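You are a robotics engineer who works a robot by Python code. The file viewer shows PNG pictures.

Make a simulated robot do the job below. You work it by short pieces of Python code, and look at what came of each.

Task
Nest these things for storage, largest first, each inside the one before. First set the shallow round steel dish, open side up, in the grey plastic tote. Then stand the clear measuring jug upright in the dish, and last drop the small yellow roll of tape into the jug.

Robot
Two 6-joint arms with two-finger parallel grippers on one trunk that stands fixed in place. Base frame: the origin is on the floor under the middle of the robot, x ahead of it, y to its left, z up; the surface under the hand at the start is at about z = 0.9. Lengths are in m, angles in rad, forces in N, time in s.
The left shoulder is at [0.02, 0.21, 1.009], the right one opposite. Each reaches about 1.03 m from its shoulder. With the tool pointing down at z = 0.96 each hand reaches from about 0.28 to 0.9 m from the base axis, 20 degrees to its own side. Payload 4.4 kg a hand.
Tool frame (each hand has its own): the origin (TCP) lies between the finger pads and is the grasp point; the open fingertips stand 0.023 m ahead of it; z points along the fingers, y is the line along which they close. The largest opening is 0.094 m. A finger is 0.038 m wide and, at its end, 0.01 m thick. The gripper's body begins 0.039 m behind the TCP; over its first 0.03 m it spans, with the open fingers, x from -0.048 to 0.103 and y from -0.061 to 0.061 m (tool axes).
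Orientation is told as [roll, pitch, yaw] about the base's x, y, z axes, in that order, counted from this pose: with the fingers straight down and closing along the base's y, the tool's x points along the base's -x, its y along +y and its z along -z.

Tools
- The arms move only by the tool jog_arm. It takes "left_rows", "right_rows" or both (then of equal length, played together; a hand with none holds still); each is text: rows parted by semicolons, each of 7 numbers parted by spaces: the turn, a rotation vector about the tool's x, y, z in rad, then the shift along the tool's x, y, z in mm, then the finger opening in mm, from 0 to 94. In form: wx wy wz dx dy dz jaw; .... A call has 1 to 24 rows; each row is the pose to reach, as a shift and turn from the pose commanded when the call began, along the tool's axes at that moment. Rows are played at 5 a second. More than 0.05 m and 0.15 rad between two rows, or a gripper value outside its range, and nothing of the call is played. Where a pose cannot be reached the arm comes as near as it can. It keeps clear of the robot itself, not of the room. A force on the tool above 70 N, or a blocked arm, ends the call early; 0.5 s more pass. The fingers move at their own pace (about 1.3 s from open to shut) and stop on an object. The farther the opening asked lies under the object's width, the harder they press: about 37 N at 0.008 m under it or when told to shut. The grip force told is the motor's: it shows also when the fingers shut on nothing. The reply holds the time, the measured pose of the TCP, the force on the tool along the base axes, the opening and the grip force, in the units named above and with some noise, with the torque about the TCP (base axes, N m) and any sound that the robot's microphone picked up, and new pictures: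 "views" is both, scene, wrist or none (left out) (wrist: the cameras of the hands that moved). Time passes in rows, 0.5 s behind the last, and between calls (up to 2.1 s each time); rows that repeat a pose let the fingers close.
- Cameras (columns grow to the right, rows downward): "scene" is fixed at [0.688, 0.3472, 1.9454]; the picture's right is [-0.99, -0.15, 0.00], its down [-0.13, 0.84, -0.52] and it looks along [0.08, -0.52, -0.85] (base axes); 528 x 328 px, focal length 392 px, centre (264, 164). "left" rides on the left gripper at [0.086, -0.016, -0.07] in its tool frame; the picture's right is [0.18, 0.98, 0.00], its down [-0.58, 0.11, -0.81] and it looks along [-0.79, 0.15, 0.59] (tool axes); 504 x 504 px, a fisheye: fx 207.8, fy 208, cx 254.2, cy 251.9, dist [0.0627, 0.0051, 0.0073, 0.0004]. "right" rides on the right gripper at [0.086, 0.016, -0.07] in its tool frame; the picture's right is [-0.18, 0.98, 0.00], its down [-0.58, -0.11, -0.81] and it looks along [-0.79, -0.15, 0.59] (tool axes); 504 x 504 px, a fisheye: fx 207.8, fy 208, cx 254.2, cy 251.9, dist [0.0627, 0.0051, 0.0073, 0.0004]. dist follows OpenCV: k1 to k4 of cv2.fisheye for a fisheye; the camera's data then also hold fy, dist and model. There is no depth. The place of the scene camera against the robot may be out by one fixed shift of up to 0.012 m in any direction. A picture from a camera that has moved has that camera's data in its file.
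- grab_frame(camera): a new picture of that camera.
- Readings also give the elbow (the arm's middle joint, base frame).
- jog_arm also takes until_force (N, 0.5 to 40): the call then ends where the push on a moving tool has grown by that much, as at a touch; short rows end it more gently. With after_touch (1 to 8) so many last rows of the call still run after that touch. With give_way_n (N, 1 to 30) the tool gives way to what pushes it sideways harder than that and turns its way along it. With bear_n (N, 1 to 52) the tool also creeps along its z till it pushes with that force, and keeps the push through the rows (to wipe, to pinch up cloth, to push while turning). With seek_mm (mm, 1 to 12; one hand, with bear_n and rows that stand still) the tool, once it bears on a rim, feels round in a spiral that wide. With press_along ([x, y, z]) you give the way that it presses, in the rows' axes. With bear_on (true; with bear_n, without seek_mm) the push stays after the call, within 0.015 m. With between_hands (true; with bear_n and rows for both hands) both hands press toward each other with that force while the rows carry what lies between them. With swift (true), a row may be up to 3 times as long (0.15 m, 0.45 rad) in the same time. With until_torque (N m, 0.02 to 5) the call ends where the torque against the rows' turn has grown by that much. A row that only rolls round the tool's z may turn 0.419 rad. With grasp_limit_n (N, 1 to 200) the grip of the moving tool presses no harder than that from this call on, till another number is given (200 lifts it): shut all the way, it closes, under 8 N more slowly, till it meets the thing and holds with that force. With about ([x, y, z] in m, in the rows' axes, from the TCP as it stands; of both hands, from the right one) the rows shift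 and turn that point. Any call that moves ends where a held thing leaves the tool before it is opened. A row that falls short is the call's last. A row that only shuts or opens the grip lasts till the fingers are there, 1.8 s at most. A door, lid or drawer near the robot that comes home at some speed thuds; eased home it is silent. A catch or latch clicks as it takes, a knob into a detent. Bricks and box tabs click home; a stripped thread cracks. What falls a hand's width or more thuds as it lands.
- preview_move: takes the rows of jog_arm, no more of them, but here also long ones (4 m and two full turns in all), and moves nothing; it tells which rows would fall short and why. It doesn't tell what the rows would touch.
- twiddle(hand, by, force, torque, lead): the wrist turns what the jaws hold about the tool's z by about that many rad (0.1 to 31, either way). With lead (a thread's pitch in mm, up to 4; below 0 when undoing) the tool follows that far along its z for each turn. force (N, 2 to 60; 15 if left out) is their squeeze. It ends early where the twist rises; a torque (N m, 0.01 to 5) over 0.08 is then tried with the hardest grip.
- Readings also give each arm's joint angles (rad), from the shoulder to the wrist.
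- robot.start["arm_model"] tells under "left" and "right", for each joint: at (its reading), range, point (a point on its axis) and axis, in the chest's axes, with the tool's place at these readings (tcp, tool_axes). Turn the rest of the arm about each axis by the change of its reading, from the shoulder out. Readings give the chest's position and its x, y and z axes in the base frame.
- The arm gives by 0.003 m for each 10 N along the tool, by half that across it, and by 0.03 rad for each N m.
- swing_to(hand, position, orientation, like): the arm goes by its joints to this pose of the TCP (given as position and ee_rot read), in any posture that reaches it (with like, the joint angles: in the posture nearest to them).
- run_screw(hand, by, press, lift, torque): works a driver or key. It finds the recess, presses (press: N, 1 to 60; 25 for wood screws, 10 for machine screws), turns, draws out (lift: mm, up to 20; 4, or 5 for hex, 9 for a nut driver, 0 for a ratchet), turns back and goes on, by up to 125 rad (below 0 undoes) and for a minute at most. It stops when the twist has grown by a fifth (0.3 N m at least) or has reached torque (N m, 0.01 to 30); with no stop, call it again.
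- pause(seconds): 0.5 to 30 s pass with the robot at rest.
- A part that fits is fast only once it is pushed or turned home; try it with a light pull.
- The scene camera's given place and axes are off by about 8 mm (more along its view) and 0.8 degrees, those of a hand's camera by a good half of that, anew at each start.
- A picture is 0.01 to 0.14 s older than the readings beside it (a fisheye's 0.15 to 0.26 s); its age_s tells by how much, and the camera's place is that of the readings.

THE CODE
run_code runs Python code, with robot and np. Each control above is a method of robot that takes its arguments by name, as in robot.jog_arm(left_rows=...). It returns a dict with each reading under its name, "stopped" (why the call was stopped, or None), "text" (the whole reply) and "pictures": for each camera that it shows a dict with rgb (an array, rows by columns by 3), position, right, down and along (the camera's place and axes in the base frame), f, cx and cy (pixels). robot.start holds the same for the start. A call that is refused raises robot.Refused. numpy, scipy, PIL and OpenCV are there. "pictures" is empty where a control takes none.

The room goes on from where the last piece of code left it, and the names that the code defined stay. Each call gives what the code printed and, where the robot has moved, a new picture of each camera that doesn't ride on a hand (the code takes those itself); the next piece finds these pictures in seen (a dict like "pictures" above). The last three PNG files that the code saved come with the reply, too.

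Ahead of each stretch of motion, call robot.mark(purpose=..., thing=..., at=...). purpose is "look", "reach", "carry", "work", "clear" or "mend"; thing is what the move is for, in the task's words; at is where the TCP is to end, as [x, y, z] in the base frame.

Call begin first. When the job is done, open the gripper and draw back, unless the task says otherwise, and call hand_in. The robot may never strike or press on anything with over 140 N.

Request:
begin()

```text
The code runs in /workdir/runs/start0.
time_s: 0.0
left_position: [0.5265, 0.0563, 1.2938]
left_ee_rot: [-0.001, -0.001, -0.219]
left_force: [-0.3, 0.4, 0.2]
left_ft_torque: [0.01, 0.0, 0.02]
left_opening: 0.094
left_grasp_force: 0.0
left_joint angles: [-0.654, 0.386, 0.0, 1.443, -0.276, 1.532, 0.476]
left_elbow: [0.189, 0.2306, 1.4472]
right_position: [0.5612, -0.3436, 1.2919]
right_ee_rot: [-0.002, -0.001, -0.22]
right_force: [-0.4, 0.5, 0.7]
right_ft_torque: [0.01, -0.02, 0.0]
right_opening: 0.0941
right_grasp_force: 0.0
right_joint angles: [-0.182, 0.267, 0.0, 1.374, -0.344, 1.566, 0.415]
right_elbow: [0.1819, -0.3324, 1.43]
chest position: [0.0003, 0.0, 1.0103]
chest axes: [[1.0, 0.0, 0.0], [0.0, 1.0, 0.0], [0.0, 0.0, 1.0]]
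at 0 s; pictures: scene
```

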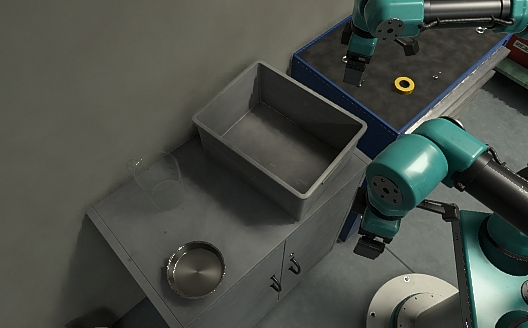

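```python
from PIL import Image
import json
print({k:v for k,v in robot.start.items() if k not in('pictures',)})
P={}
for c in ['scene','left','right']:
    r=robot.grab_frame(camera=c)
    p=r['pictures'][c];P[c]=p
    print(c,{k:v for k,v in p.items() if k!='rgb'})
    im=Image.fromarray(p['rgb']); s=3 if c=='scene' else 2
    im.resize((im.width*s,im.height*s),Image.LANCZOS).save(c+'.png')
```

```text
{'stopped': None, 'text': 'time_s: 0.0\nleft_position: [0.5265, 0.0563, 1.2938]\nleft_ee_rot: [-0.001, -0.001, -0.219]\nleft_force: [-0.3, 0.4, 0.2]\nleft_ft_torque: [0.01, 0.0, 0.02]\nleft_opening: 0.094\nleft_grasp_force: 0.0\nleft_joint angles: [-0.654, 0.386, 0.0, 1.443, -0.276, 1.532, 0.476]\nleft_elbow: [0.189, 0.2306, 1.4472]\nright_position: [0.5612, -0.3436, 1.2919]\nright_ee_rot: [-0.002, -0.001, -0.22]\nright_force: [-0.4, 0.5, 0.7]\nright_ft_torque: [0.01, -0.02, 0.0]\nright_opening: 0.0941\nright_grasp_force: 0.0\nright_joint angles: [-0.182, 0.267, 0.0, 1.374, -0.344, 1.566, 0.415]\nright_elbow: [0.1819, -0.3324, 1.43]\nchest position: [0.0003, 0.0, 1.0103]\nchest axes: [[1.0, 0.0, 0.0], [0.0, 1.0, 0.0], [0.0, 0.0, 1.0]]', 'time_s': 0.0, 'left_position': [0.5265, 0.0563, 1.2938], 'left_ee_rot': [-0.001, -0.001, -0.219], 'left_force': [-0.3, 0.4, 0.2], 'left_ft_torque': [0.01, 0.0, 0.02], 'left_opening': 0.094, 'left_grasp_force': 0.0, 'left_joint angles': [-0.654, 0.386, 0.0, 1.443, -0.276, 1.532, 0.476], 'left_elbow': [0.189, 0.2306, 1.4472], 'right_position': [0.5612, -0.3436, 1.2919], 'right_ee_rot': [-0.002, -0.001, -0.22], 'right_force': [-0.4, 0.5, 0.7], 'right_ft_torque': [0.01, -0.02, 0.0], 'right_opening': 0.0941, 'right_grasp_force': 0.0, 'right_joint angles': [-0.182, 0.267, 0.0, 1.374, -0.344, 1.566, 0.415], 'right_elbow': [0.1819, -0.3324, 1.43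], 'chest position': [0.0003, 0.0, 1.0103], 'chest axes': [[1.0, 0.0, 0.0], [0.0, 1.0, 0.0], [0.0, 0.0, 1.0]], 'arm_model': {'left': {'at': [-0.65397, 0.38485, 0.0, 1.44374, -0.27594, 1.53292, 0.47578], 'range': [[-2.25147, 2.25147], [-1.46608, 2.05949], [0.0, 0.0], [0.03491, 2.56563], [-2.86234, 2.86234], [-2.00713, 2.00713], [-3.00197, 3.00197]], 'point': [[0.02, 0.1484, -0.1677], [0.02, 0.2096, 0.0], [0.0618, 0.2241, 0.1331], [0.1895, 0.2309, 0.4372], [0.2888, 0.1627, 0.4722], [0.5273, 0.0557, 0.4627], [0.5273, 0.0557, 0.3927]], 'axis': [[0.0, 0.3429, 0.9394], [0.6084, 0.7455, -0.2722], [0.0, 0.0, 0.0], [0.6084, 0.7455, -0.2722], [-0.7675, 0.64, 0.0378], [0.6405, 0.768, 0.0002], [-0.0002, -0.0001, 1.0]], 'slides': [False, False, False, False, False, False, False], 'tcp': [0.5273, 0.0557, 0.2857], 'tool_axes': [[-0.9761, 0.2176, -0.0002], [0.2176, 0.976, 0.0001], [0.0002, 0.0001, -1.0]]}, 'right': {'at': [-0.18204, 0.26756, 0.0, 1.37427, -0.344, 1.56591, 0.41486], 'range': [[-2.25147, 2.25147], [-1.46608, 2.05949], [0.0, 0.0], [0.03491, 2.56563], [-2.86234, 2.86234], [-2.00713, 2.00713], [-3.00197, 3.00197]], 'point': [[0.02, -0.1484, -0.1677], [0.02, -0.2096, 0.0], [0.0565, -0.2497, 0.1294], [0.1805, -0.3328, 0.4236], [0.2996, -0.3233, 0.4616], [0.5604, -0.3438, 0.4604], [0.5604, -0.3438, 0.3904]], 'axis': [[0.0, 0.3429, -0.9394], [-0.181, 0.9239, 0.3372], [0.0, 0.0, 0.0], [-0.181, 0.9239, 0.3372], [0.981, 0.1939, -0.0047], [-0.1939, 0.981, 0.0001], [0.0001, 0.0001, -1.0]], 'slides': [False, False, False, False, False, False, False], 'tcp': [0.5604, -0.3438, 0.2834], 'tool_axes': [[-0.976, 0.2179, -0.0001], [0.2179, 0.976, 0.0001], [0.0001, 0.0001, -1.0]]}}}
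scene {'position': array([0.688 , 0.3472, 1.9454]), 'right': array([-0.9887, -0.1497,  0.    ]), 'down': array([-0.1274,  0.8419, -0.5244]), 'along': array([ 0.0785, -0.5185, -0.8515]), 'f': 391.7, 'cx': 264.0, 'cy': 164.0, 'age_s': 0.092}
left {'position': array([0.4409, 0.0595, 1.3635]), 'right': array([ 3.380e-02,  9.994e-01, -1.000e-04]), 'down': array([ 0.5916, -0.02  ,  0.8059]), 'along': array([ 0.8054, -0.0274, -0.592 ]), 'f': 207.8, 'cx': 254.2, 'cy': 251.9, 'fy': 208.0, 'dist': array([0.0627, 0.0051, 0.0073, 0.0004]), 'model': 'fisheye', 'age_s': 0.25}
right {'position': array([ 0.4805, -0.309 ,  1.3623]), 'right': array([ 3.947e-01,  9.189e-01, -2.000e-04]), 'down': array([ 0.5433, -0.2332,  0.8065]), 'along': array([ 0.741 , -0.3183, -0.5912]), 'f': 207.8, 'cx': 254.2, 'cy': 251.9, 'fy': 208.0, 'dist': array([0.0627, 0.0051, 0.0073, 0.0004]), 'model': 'fisheye', 'age_s': 0.189}
at 0 s; pictures: scene.png, left.png, right.png
```

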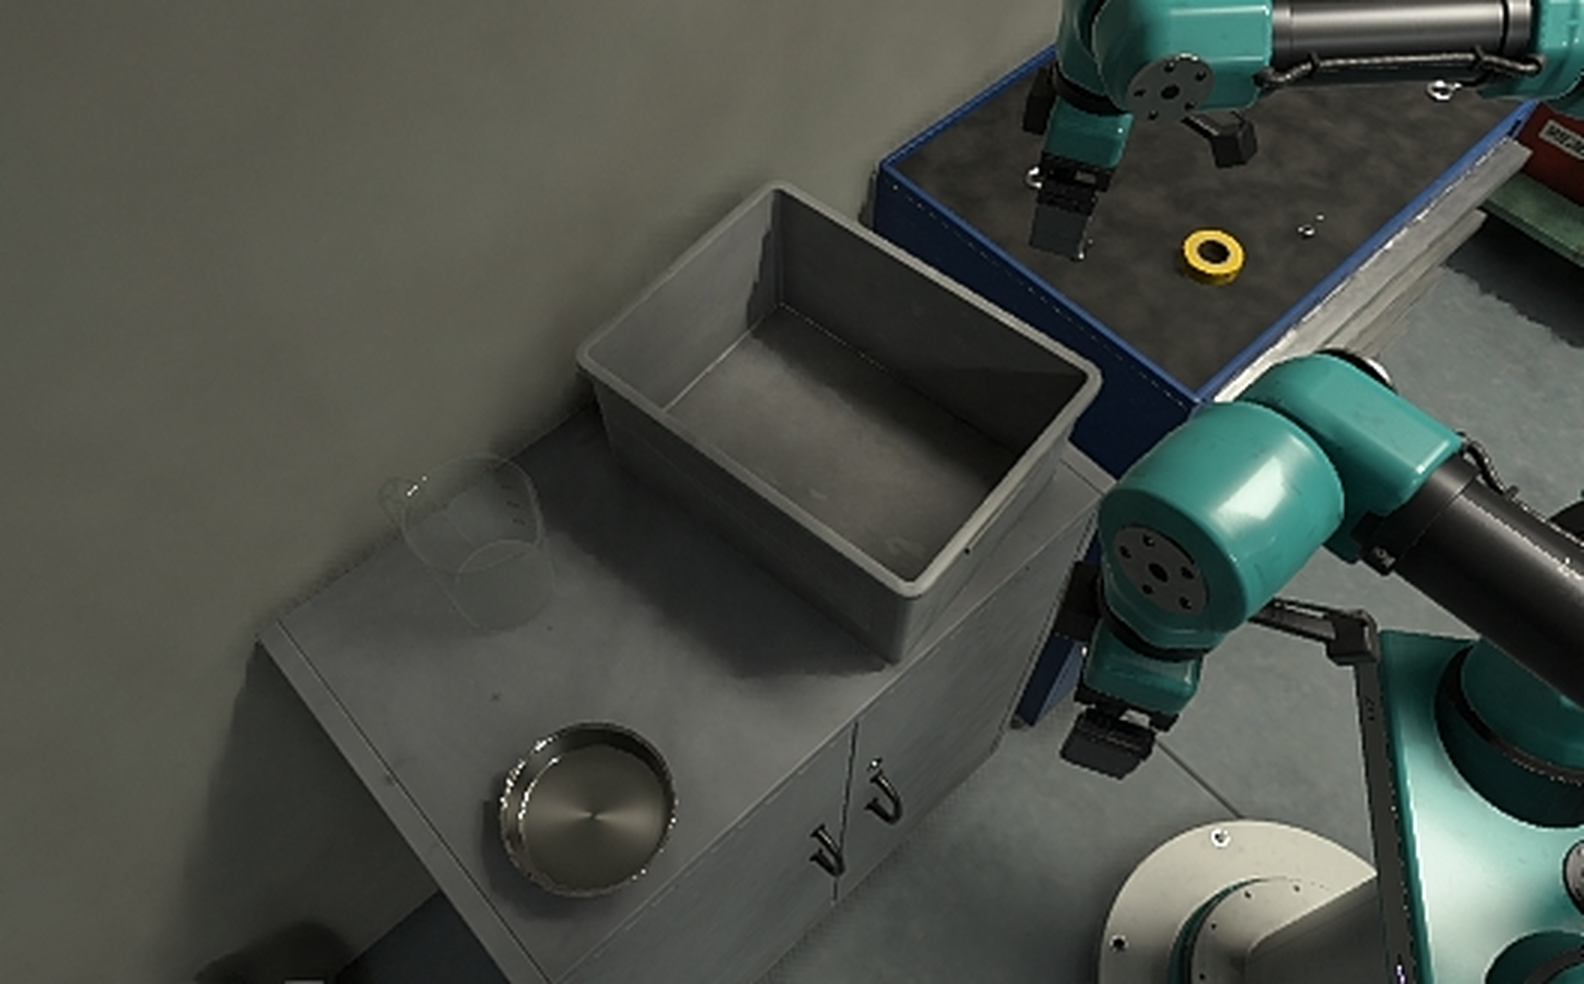

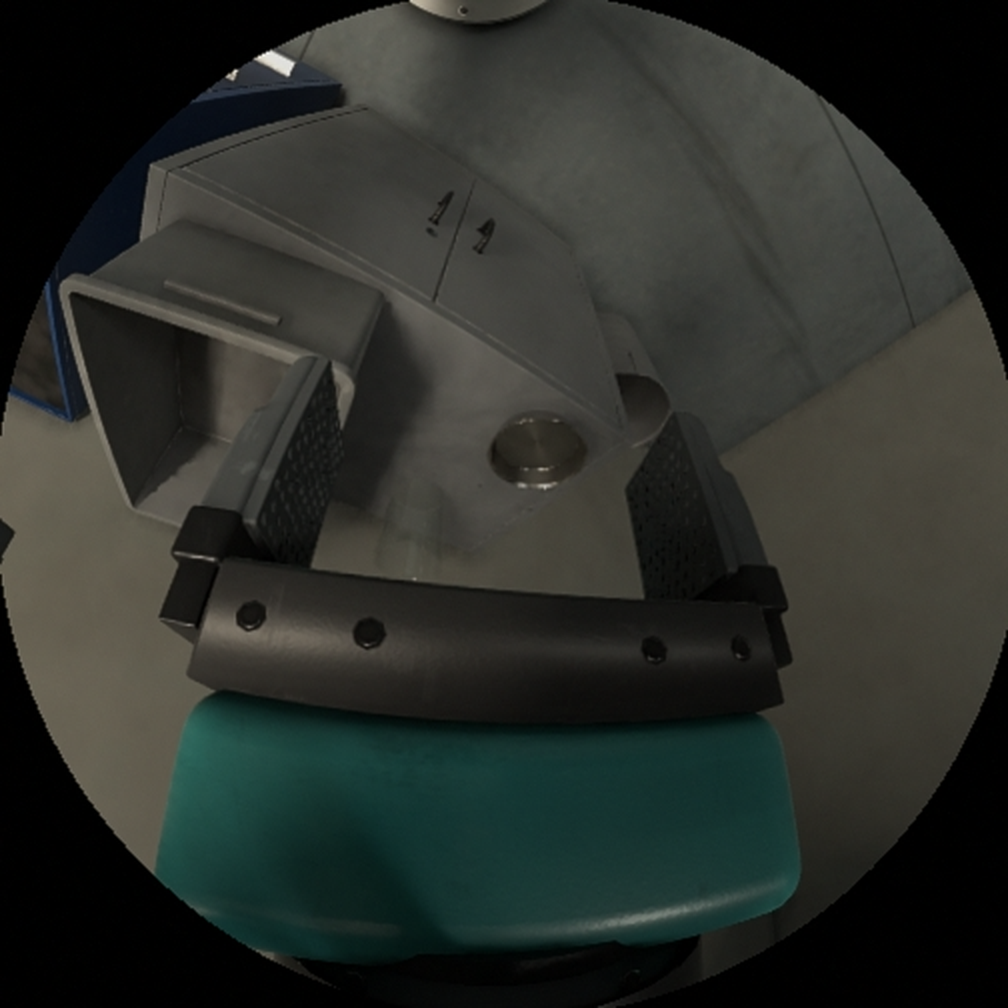

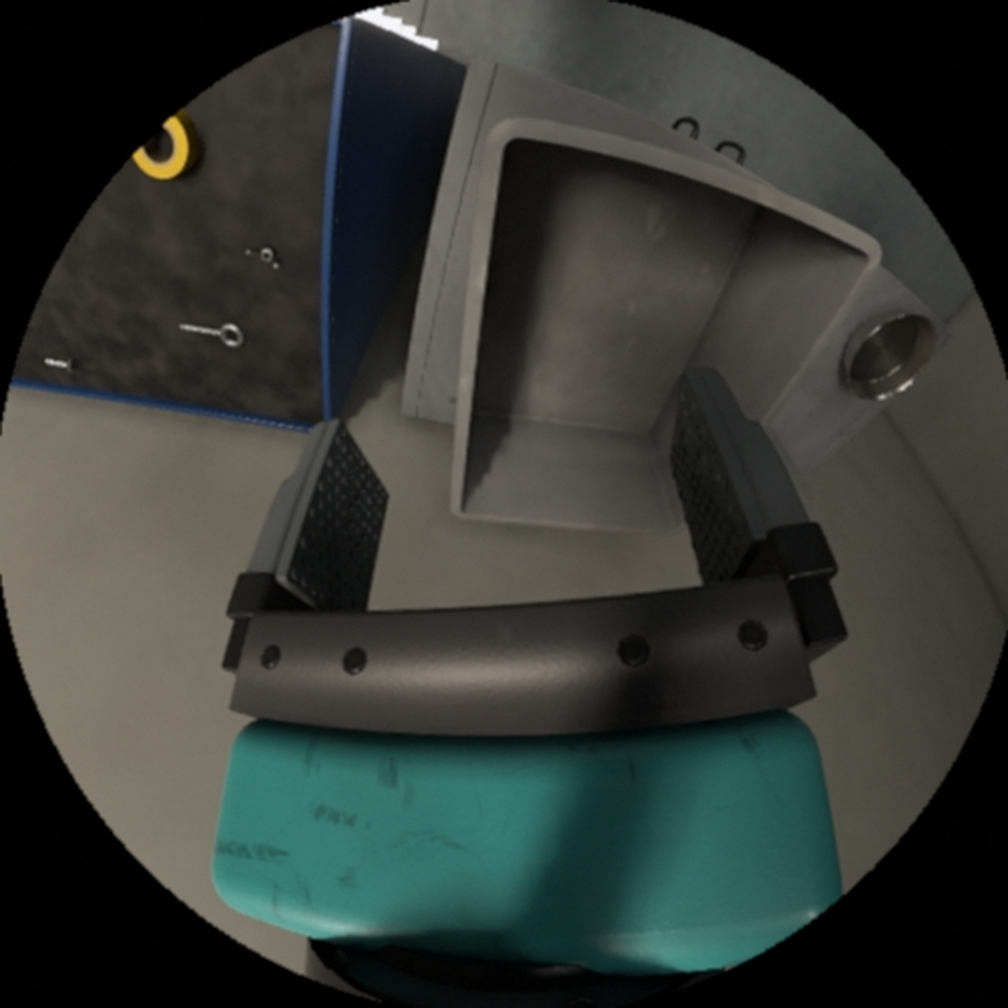

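```python
import cv2
from scipy.spatial.transform import Rotation as Rot
from scipy.optimize import least_squares
def grab(c,n=6):
    ims=[]
    for i in range(n):
        p=robot.grab_frame(camera=c)['pictures'][c]; ims.append(p['rgb'].astype(float))
    p=dict(p); p['rgb']=np.mean(ims,0); return p
def ray(p,u,v):
    if p.get('model')=='fisheye':
        x=(u-p['cx'])/p['f']; y=(v-p['cy'])/p['fy']; td=np.hypot(x,y); k=p['dist']; t=td
        for i in range(30):
            f=t*(1+k[0]*t**2+k[1]*t**4+k[2]*t**6+k[3]*t**8)-td
            t-=f/(1+3*k[0]*t**2+5*k[1]*t**4+7*k[2]*t**6+9*k[3]*t**8)
        d=np.array([np.sin(t)*x/td,np.sin(t)*y/td,np.cos(t)])
    else:
        d=np.array([(u-p['cx'])/p['f'],(v-p['cy'])/p['f'],1]); d/=np.linalg.norm(d)
    return np.array(p['position']), d[0]*np.array(p['right'])+d[1]*np.array(p['down'])+d[2]*np.array(p['along'])
def proj(p,X):
    X=np.atleast_2d(X)-p['position']
    x=X@p['right'];y=X@p['down'];z=X@p['along']
    if p.get('model')=='fisheye':
        r=np.hypot(x,y);t=np.arctan2(r,z);k=p['dist']
        td=t*(1+k[0]*t**2+k[1]*t**4+k[2]*t**6+k[3]*t**8)
        return np.c_[p['cx']+p['f']*td*x/r,p['cy']+p['fy']*td*y/r]
    return np.c_[p['cx']+p['f']*x/z,p['cy']+p['f']*y/z]
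def onz(p,u,v,z):
    o,d=ray(p,u,v); return o+d*(z-o[2])/d[2]
def tri(*obs):
    A=np.zeros((3,3));b=np.zeros(3);R=[]
    for p,u,v in obs:
        o,d=ray(p,u,v);M=np.eye(3)-np.outer(d,d);A+=M;b+=M@o;R.append((o,M))
    X=np.linalg.solve(A,b)
    return X.round(4),[round(float(np.linalg.norm(M@(X-o))),4) for o,M in R]
def crop(p,box,s,name,gain=1.0,lo=0,pts=None,grid=10):
    x0,y0,x1,y1=box
    a=np.clip((p['rgb'][y0:y1,x0:x1].astype(float)-lo)*gain,0,255).astype(np.uint8)
    a=cv2.resize(a,None,fx=s,fy=s,interpolation=cv2.INTER_CUBIC)
    if grid:
        for x in range((x0//grid+1)*grid,x1,grid):
            X=int((x-x0+.5)*s); cv2.line(a,(X,0),(X,8),(255,255,0),1); cv2.putText(a,str(x),(X-12,20),0,0.4,(255,255,0),1)
        for y in range((y0//grid+1)*grid,y1,grid):
            Y=int((y-y0+.5)*s); cv2.line(a,(0,Y),(8,Y),(255,255,0),1); cv2.putText(a,str(y),(10,Y+4),0,0.4,(255,255,0),1)
    if pts is not None:
        for u,v in proj(p,np.array(pts)):
            cv2.circle(a,(int((u-x0+.5)*s),int((v-y0+.5)*s)),1,(255,0,0),-1)
    Image.fromarray(a).save(name)
S0=grab('scene',10);L0=grab('left',10);R0=grab('right',10)
crop(S0,(110,135,200,225),10,'a.png',gain=3,lo=50)
crop(L0,(160,190,310,300),8,'b.png',gain=3,lo=30)
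crop(S0,(155,230,235,310),10,'c.png',gain=1.6)
```

```text
at 0 s; pictures: a.png, b.png, c.png
```

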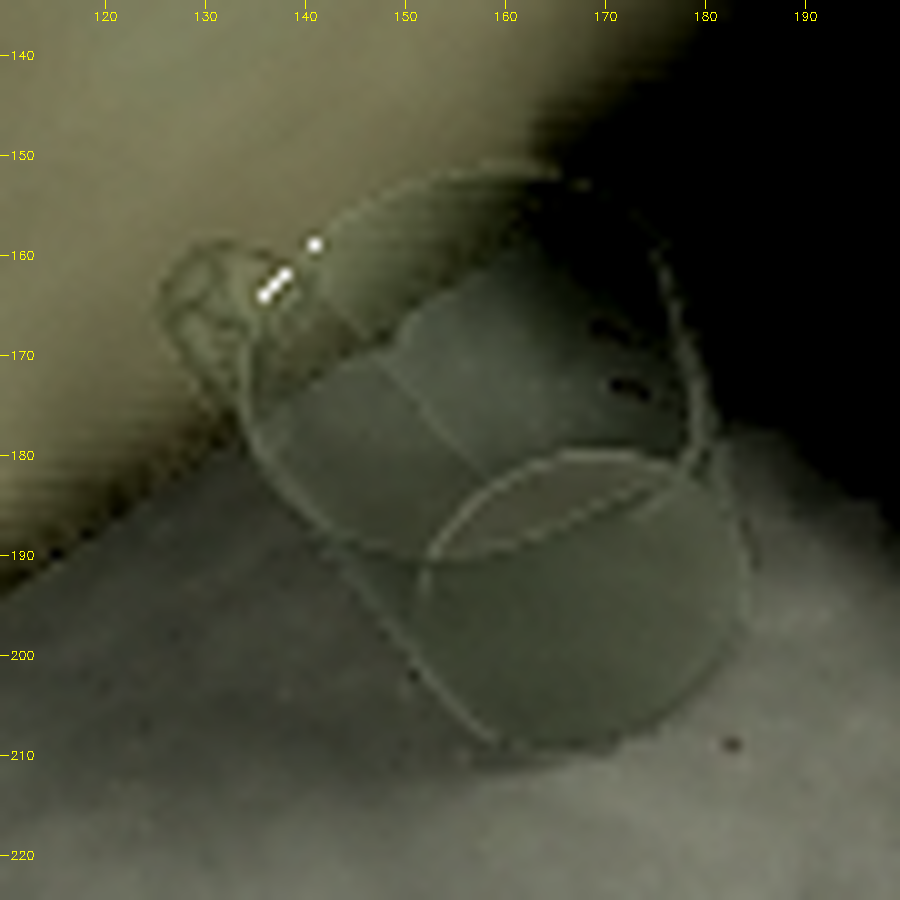

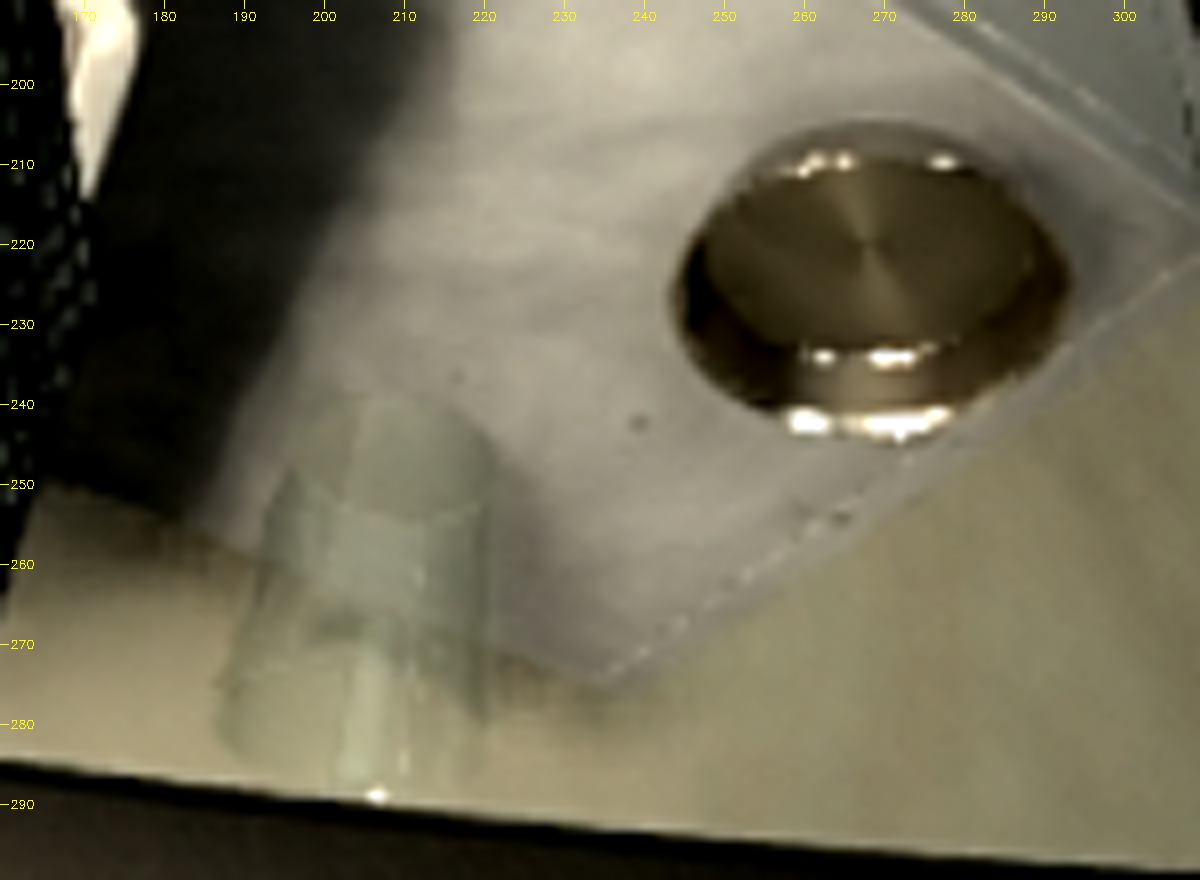

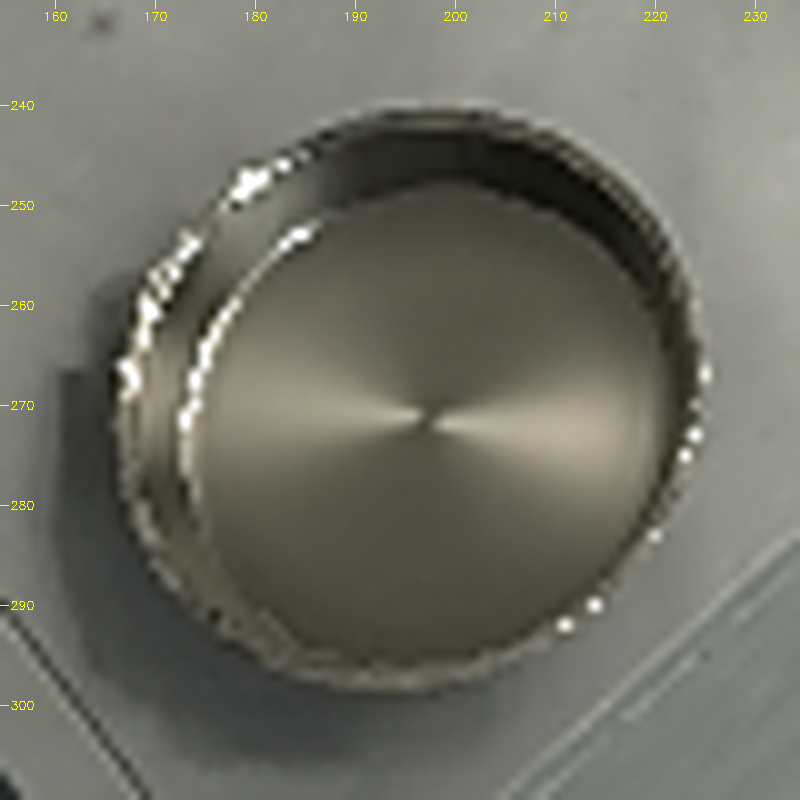

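```python
print('dish floor',tri((S0,197.5,271.4),(L0,267.7,220.8)))
print('spot',tri((S0,164.7,231.9),(L0,239.4,242.4)))
print('spot2',tri((S0,182.6,209),(L0,216.7,236.6)))
print('jug bottom',tri((S0,167.8,194.8),(L0,208.8,246.5)))
print('corner',tri((S0,85.3,211.7),(L0,236.5,276)))
crop(S0,(185,50,380,230),6,'a.png',gain=1.8)
crop(R0,(190,20,504,290),4,'b.png',gain=1.8,grid=20)
crop(L0,(0,60,330,300),4,'c.png',gain=1.8,grid=20)
```

```text
dish floor (array([0.9058, 0.0799, 0.9064]), [0.0068, 0.0068])
spot (array([ 1.0297, -0.0206,  0.8899]), [0.0067, 0.0067])
spot2 (array([ 0.9998, -0.1003,  0.8845]), [0.0066, 0.0066])
jug bottom (array([ 1.0572, -0.141 ,  0.8832]), [0.0057, 0.0057])
corner (array([ 1.2838, -0.054 ,  0.8829]), [0.0022, 0.0022])
at 0 s; pictures: a.png, b.png, c.png
```

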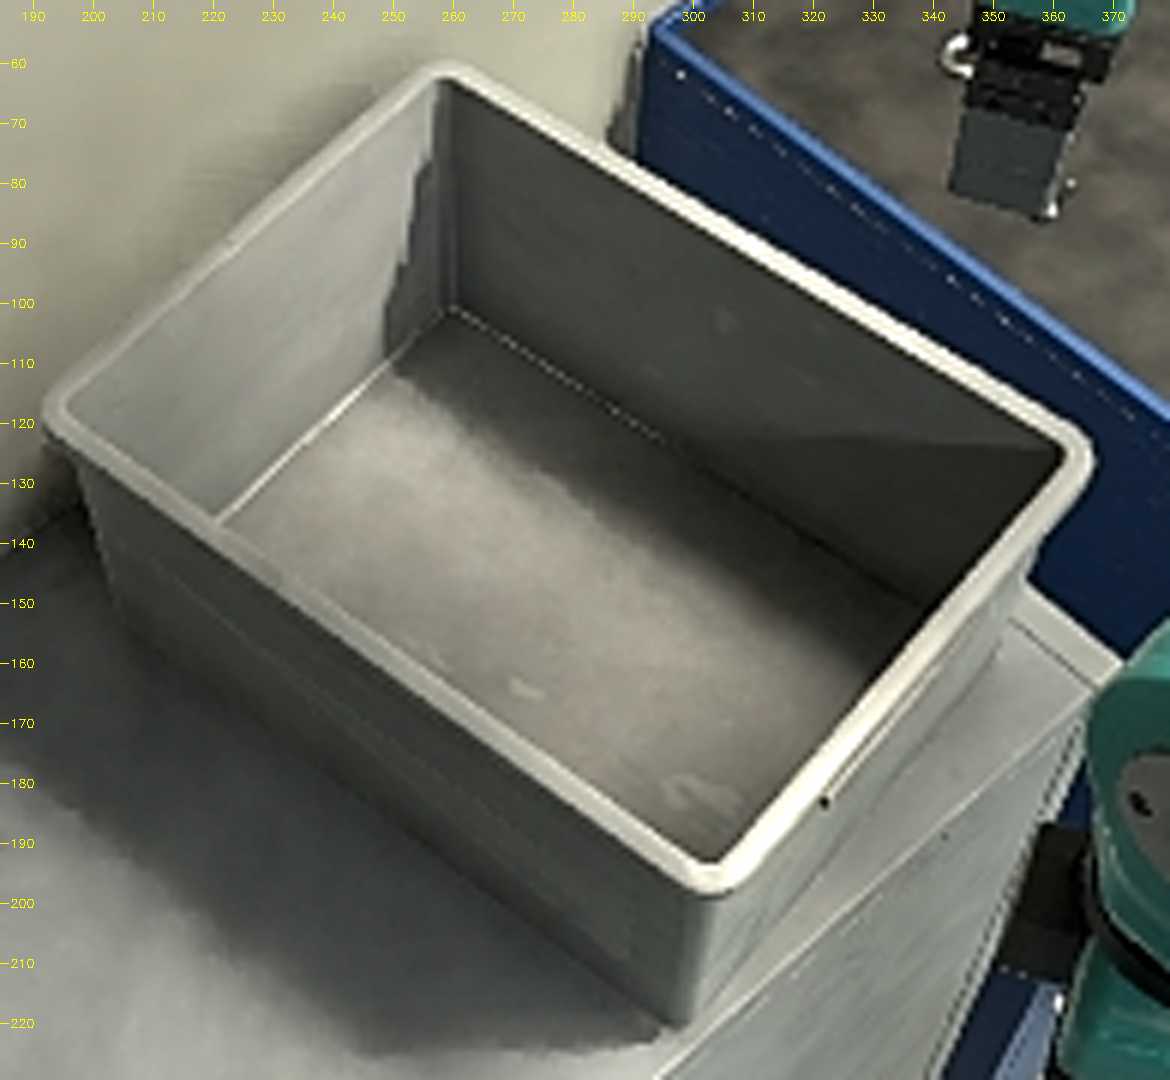

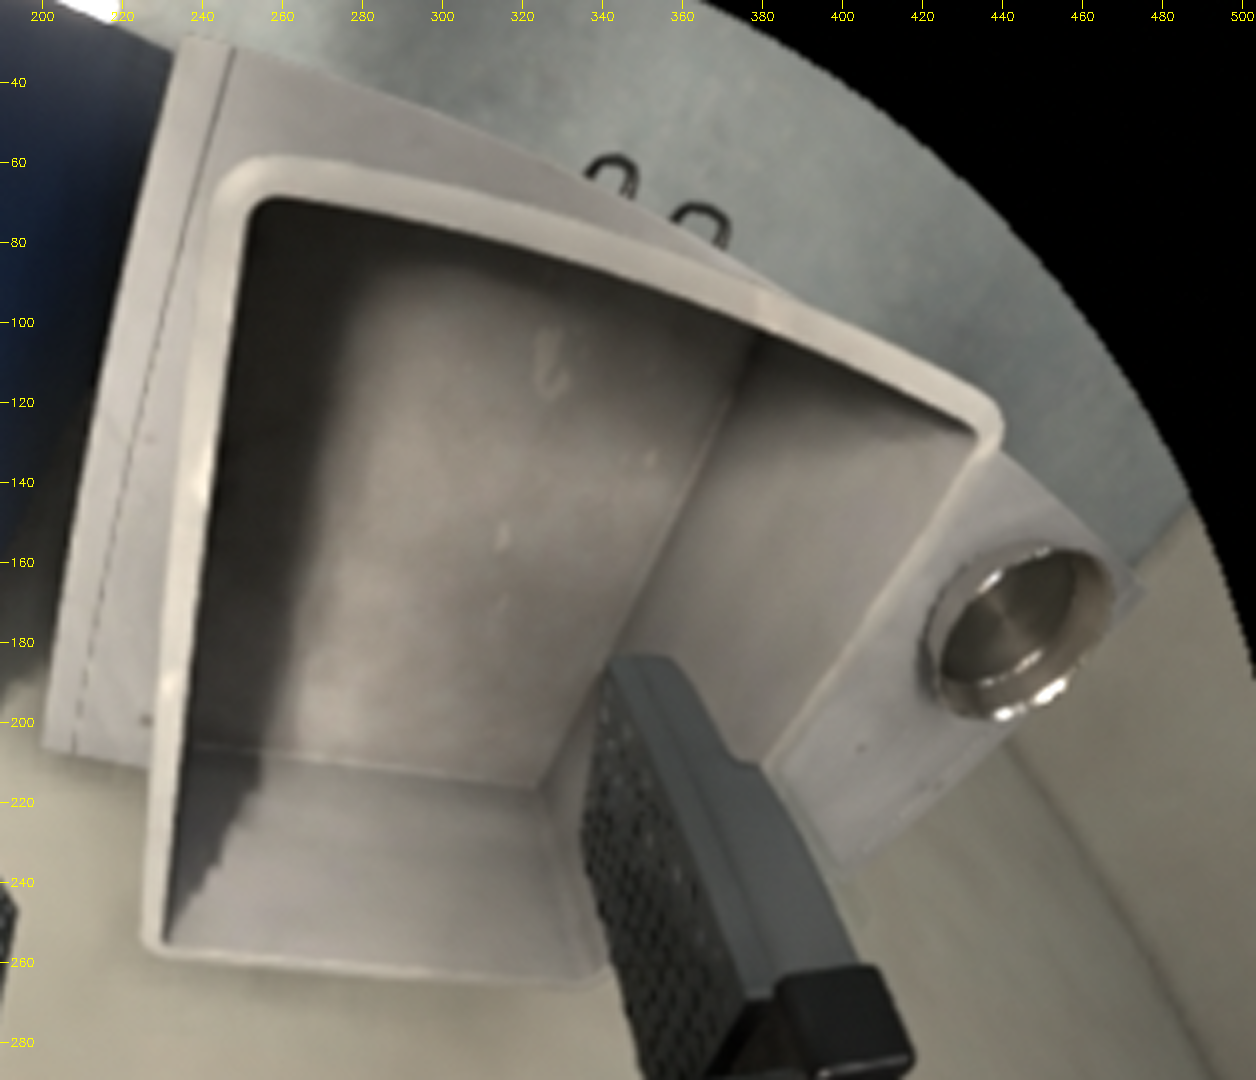

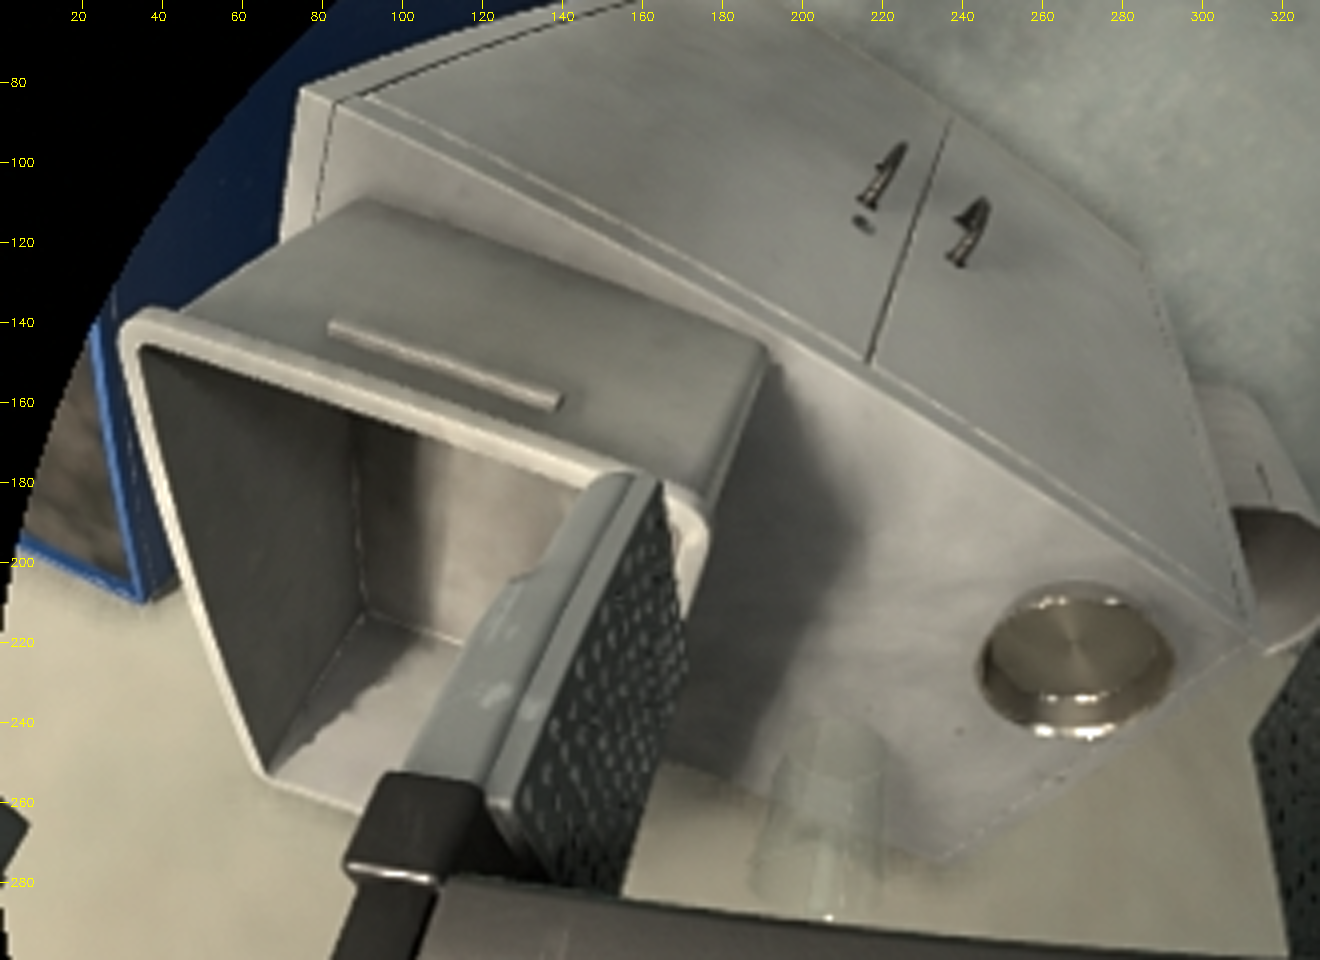

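```python
obs={
'dish':dict(S=(197.5,271.4),L=(267.7,220.8),R=(441.5,176)),
'spot':dict(S=(164.7,231.9),L=(239.4,242.4),R=(404.7,206.4)),
'spot2':dict(S=(182.6,209),L=(216.7,236.6)),
'tA':dict(S=(258,62.5),L=(66.5,252),R=(230.5,255)),
'tB':dict(S=(361.7,125),L=(34.5,145.7),R=(254,70)),
'tC':dict(S=(303,193.5),R=(433.5,128.5)),
'fA':dict(S=(260,100.7),L=(90.5,212.5)),
'cab1':dict(L=(74.5,82),R=(235,28)),
'mark':dict(S=(272,164),R=(315,154)),
'mark2':dict(S=(301.5,182),R=(327,111)),
'cab2':dict(S=(85.3,211.7),L=(236.5,276)),
'cab3':dict(L=(313,219),R=(475.5,167.5)),
'blue':dict(S=(293,54.5),L=(35,209.5),R=(164,216)),
'jugb':dict(S=(167.8,194.8),L=(208.8,246.5)),
}
def adj(p,d):
    q=dict(p);R=Rot.from_rotvec(d[3:6]).as_matrix()
    q['position']=p['position']+d[:3]
    for k in('right','down','along'): q[k]=R@p[k]
    return q
C=dict(S=S0,L=L0,R=R0)
names=list(obs)
X0=np.array([tri(*[(C[c],*uv) for c,uv in obs[n].items()])[0] for n in names])
sig=np.array([.006]*3+[.010]*3+([.003]*3+[.006]*3)*2)
def res(x):
    cs={c:adj(C[c],x[6*i:6*i+6]) for i,c in enumerate('SLR')}
    r=list(x[:18]/sig)
    for j,n in enumerate(names):
        for c,uv in obs[n].items(): r+=list((proj(cs[c],x[18+3*j:21+3*j])[0]-uv)/0.7)
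    return np.array(r)
s=least_squares(res,np.r_[np.zeros(18),X0.ravel()],loss='soft_l1')
print(s.x[:18].reshape(3,6).round(4), np.abs(s.fun[18:]).max())
for j,n in enumerate(names): print(n,s.x[18+3*j:21+3*j].round(4),X0[j])
S1,L1,R1=[adj(C[c],s.x[6*i:6*i+6]) for i,c in enumerate('SLR')]
crop(S0,(370,50,460,140),10,'a.png',gain=1.2)
crop(R0,(50,40,180,190),6,'b.png',gain=1.2)
crop(S0,(110,135,200,225),10,'c.png',gain=3,lo=25)
```

```text
[[-0.0031 -0.0004 -0.0016  0.0125  0.0025 -0.0154]
 [ 0.001   0.0013  0.0032 -0.0009 -0.0031  0.0015]
 [-0.0003 -0.0012 -0.0023 -0.0065  0.0032  0.0015]] 1.2768912309305085
dish [0.8954 0.0872 0.9207] [0.8975 0.0843 0.925 ]
spot [ 1.0134 -0.0118  0.904 ] [ 1.0181 -0.0134  0.9053]
spot2 [ 0.9804 -0.0869  0.9055] [ 0.9998 -0.1003  0.8845]
tA [ 0.8199 -0.5186  1.0799] [ 0.8369 -0.537   1.0692]
tB [ 0.5059 -0.3237  1.0827] [ 0.5107 -0.328   1.0838]
tC [ 0.6466 -0.0936  1.0812] [ 0.6523 -0.0984  1.092 ]
fA [ 0.8137 -0.5075  0.9172] [ 0.8419 -0.5622  0.8736]
cab1 [ 0.439  -0.3323  0.9005] [ 0.4385 -0.3281  0.9026]
mark [ 0.7427 -0.2705  0.908 ] [ 0.75   -0.2728  0.9193]
mark2 [ 0.6485 -0.2212  0.9076] [ 0.6546 -0.2239  0.924 ]
cab2 [ 1.2576 -0.0432  0.903 ] [ 1.2838 -0.054   0.8829]
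cab3 [0.9088 0.2336 0.9029] [0.9004 0.2284 0.9126]
blue [ 0.7227 -0.6833  0.9699] [ 0.7413 -0.7208  0.9452]
jugb [ 1.0346 -0.1259  0.9056] [ 1.0572 -0.141   0.8832]
at 0 s; pictures: a.png, b.png, c.png
```

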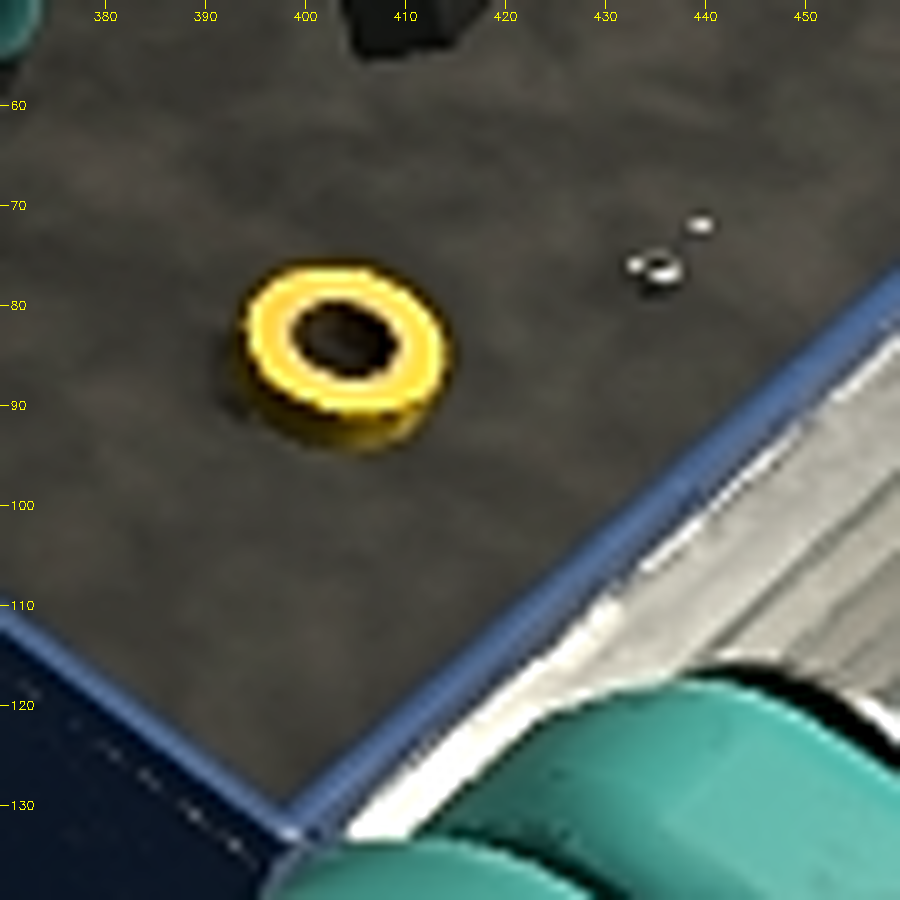

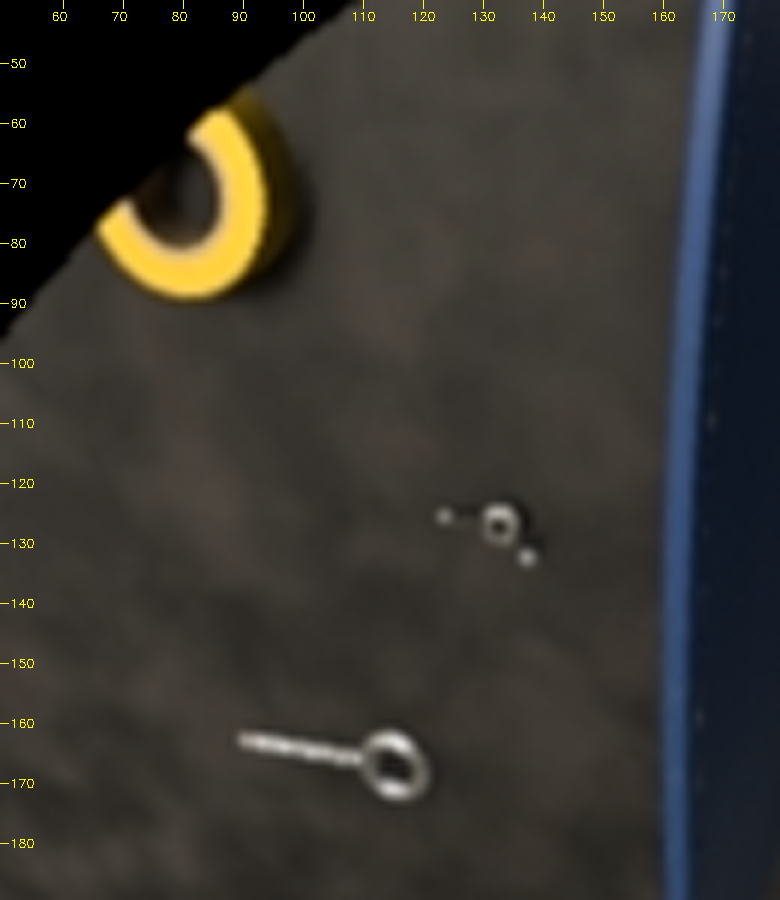

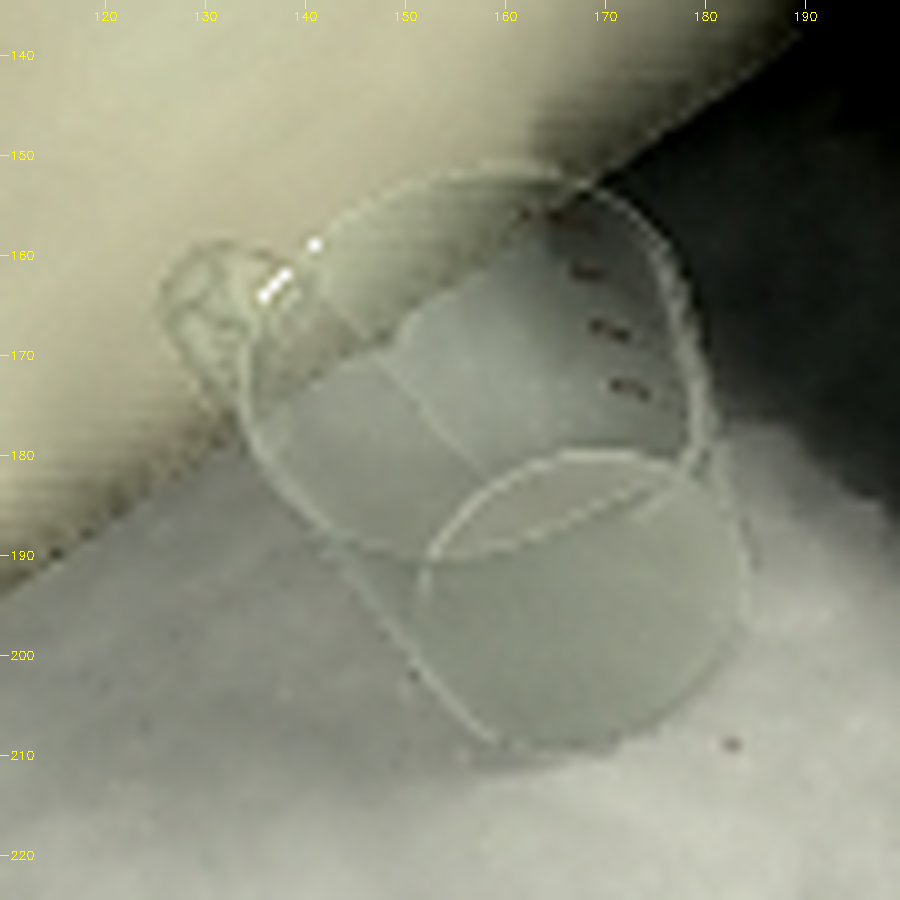

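```python
def circ(c,r,n=180):
    a=np.linspace(0,2*np.pi,n,endpoint=False); return np.c_[c[0]+r*np.cos(a),c[1]+r*np.sin(a),np.full(n,c[2])]
def cres(p,uvs,c,r):
    out=[]
    for u,v in uvs:
        X=onz(p,u,v,c[2]); d=X[:2]-c[:2]; Y=np.r_[c[:2]+d/np.linalg.norm(d)*r,c[2]]
        e=proj(p,Y)[0]-[u,v]; out.append(np.linalg.norm(e)*np.sign(np.linalg.norm(d)-r))
    return out
def fitc(views,x0):
    s=least_squares(lambda x:np.concatenate([cres(p,uv,x[:3],x[3]) for p,uv in views]),x0)
    return s.x.round(4),np.abs(s.fun).max().round(2)
dS=[(197,240),(210,242.3),(220,250),(225.3,266),(222,280),(211,293),(194,298.7),(180,295.5),(170,286),(166,272),(169,258),(180,246)]
dL=[(243.3,227),(247,235.5),(257,241.8),(270,244.2),(283,240.5),(293.3,226),(290,217.5),(268,208.3),(250,215)]
dR=[(421,183),(424,194),(438,199.5),(455,194),(467.5,175),(465,160),(452,156),(436,162)]
print('dish rim',fitc([(S1,dS),(L1,dL),(R1,dR)],[.9,.09,.95,.075]))
fS=[(199,247.5),(210,250),(218,257),(185,252.7),(176,263),(173,272),(175,283)]
fL=[(247.5,222),(252,229),(262,233.5),(272,234),(283,230),(288.5,222)]
print('dish floor',fitc([(S1,fS),(L1,fL)],[.9,.09,.91,.065]))
jr=[(134,171),(135,179),(141,186.5),(152,190.3),(141,159),(150,153.3),(160,151.2),(170,153.5),(175.5,160)]
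jb=[(152,193),(154,187.5),(160,182),(169,180),(177,181.5),(184,191),(183.5,199),(177,206),(167,209.5),(159,208.3)]
jrL=[(186.5,280),(220.7,281),(206.7,289),(191,273.5),(216,274)]
jbL=[(196.5,248),(202,252.5),(210,254),(218,252),(221.5,247),(217,240.8),(208,238.7)]
def f(x):
    cx,cy,zt,rt,rb=x
    return np.r_[cres(S1,jr,np.array([cx,cy,zt]),rt),cres(S1,jb,np.array([cx,cy,.905]),rb),cres(L1,jbL,np.array([cx,cy,.905]),rb),np.array(cres(L1,jrL,np.array([cx,cy,zt]),rt))*.5]
s=least_squares(f,[1.03,-.125,1.03,.055,.045]);print('jug',s.x.round(4),s.fun.round(1))
J=s.x
print('spout',onz(S1,178.8,181,J[2]),'handle',onz(S1,128,162,J[2]-.01))
tS=[(393.7,82),(396,78),(403,75.8),(410,78),(414.2,85),(411,89.8),(405,90.8),(398,88.5)]
tR=[(66,78),(72,86),(81,89),(90,84),(93.6,73),(91,62)]
print('tape',fitc([(S1,tS),(R1,tR)],[.4,-.55,.98,.03]))
for n,uv in dict(A=(258,62.5),B=(361.7,125),C=(303,193.5),D=(195.5,118)).items(): print(n,onz(S1,*uv,1.081).round(3))
print('tote foot C',onz(S1,298,220.5,.902),'D',onz(S1,205,153,.902))
print('wall',onz(S1,110,194,.902),onz(S1,189,139,.902))
crop(S1,(110,135,200,225),10,'a.png',gain=3,lo=25,pts=np.r_[circ([J[0],J[1],J[2]],J[3],60),circ([J[0],J[1],.905],J[4],60)])
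crop(L1,(160,190,310,300),8,'b.png',gain=3,lo=30,pts=np.r_[circ([J[0],J[1],J[2]],J[3],60),circ([J[0],J[1],.905],J[4],60)])
```

```text
dish rim (array([0.8965, 0.0861, 0.9434, 0.0763]), np.float64(2.6))
dish floor (array([0.8938, 0.0881, 0.9197, 0.0641]), np.float64(0.5))
jug [ 1.0353 -0.1274  1.0473  0.0587  0.0487] [ 0.1 -0.1 -0.1  0.2 -0.2  0.   0.4  0.5 -0.8 -0.4  0.3  0.5 -0.1 -0.
 -0.2  0.5  0.1  0.   0.1  0.   0.2 -0.1 -0.6 -0.1  0.1 -0.6 -0.2  0.
  0.3 -0.5  1. ]
spout [ 0.96886362 -0.10400668  1.04734962] handle [ 1.12242667 -0.1474678   1.03734962]
tape (array([ 0.3528, -0.5838,  0.9881,  0.0327]), np.float64(0.59))
A [ 0.82  -0.519  1.081]
B [ 0.506 -0.324  1.081]
C [ 0.647 -0.094  1.081]
D [ 0.961 -0.286  1.081]
tote foot C [ 0.64658755 -0.09802647  0.902     ] D [ 0.95766303 -0.28607166  0.902     ]
wall [ 1.20611362 -0.10692383  0.902     ] [ 1.02001972 -0.33154222  0.902     ]
at 0 s; pictures: a.png, b.png
```

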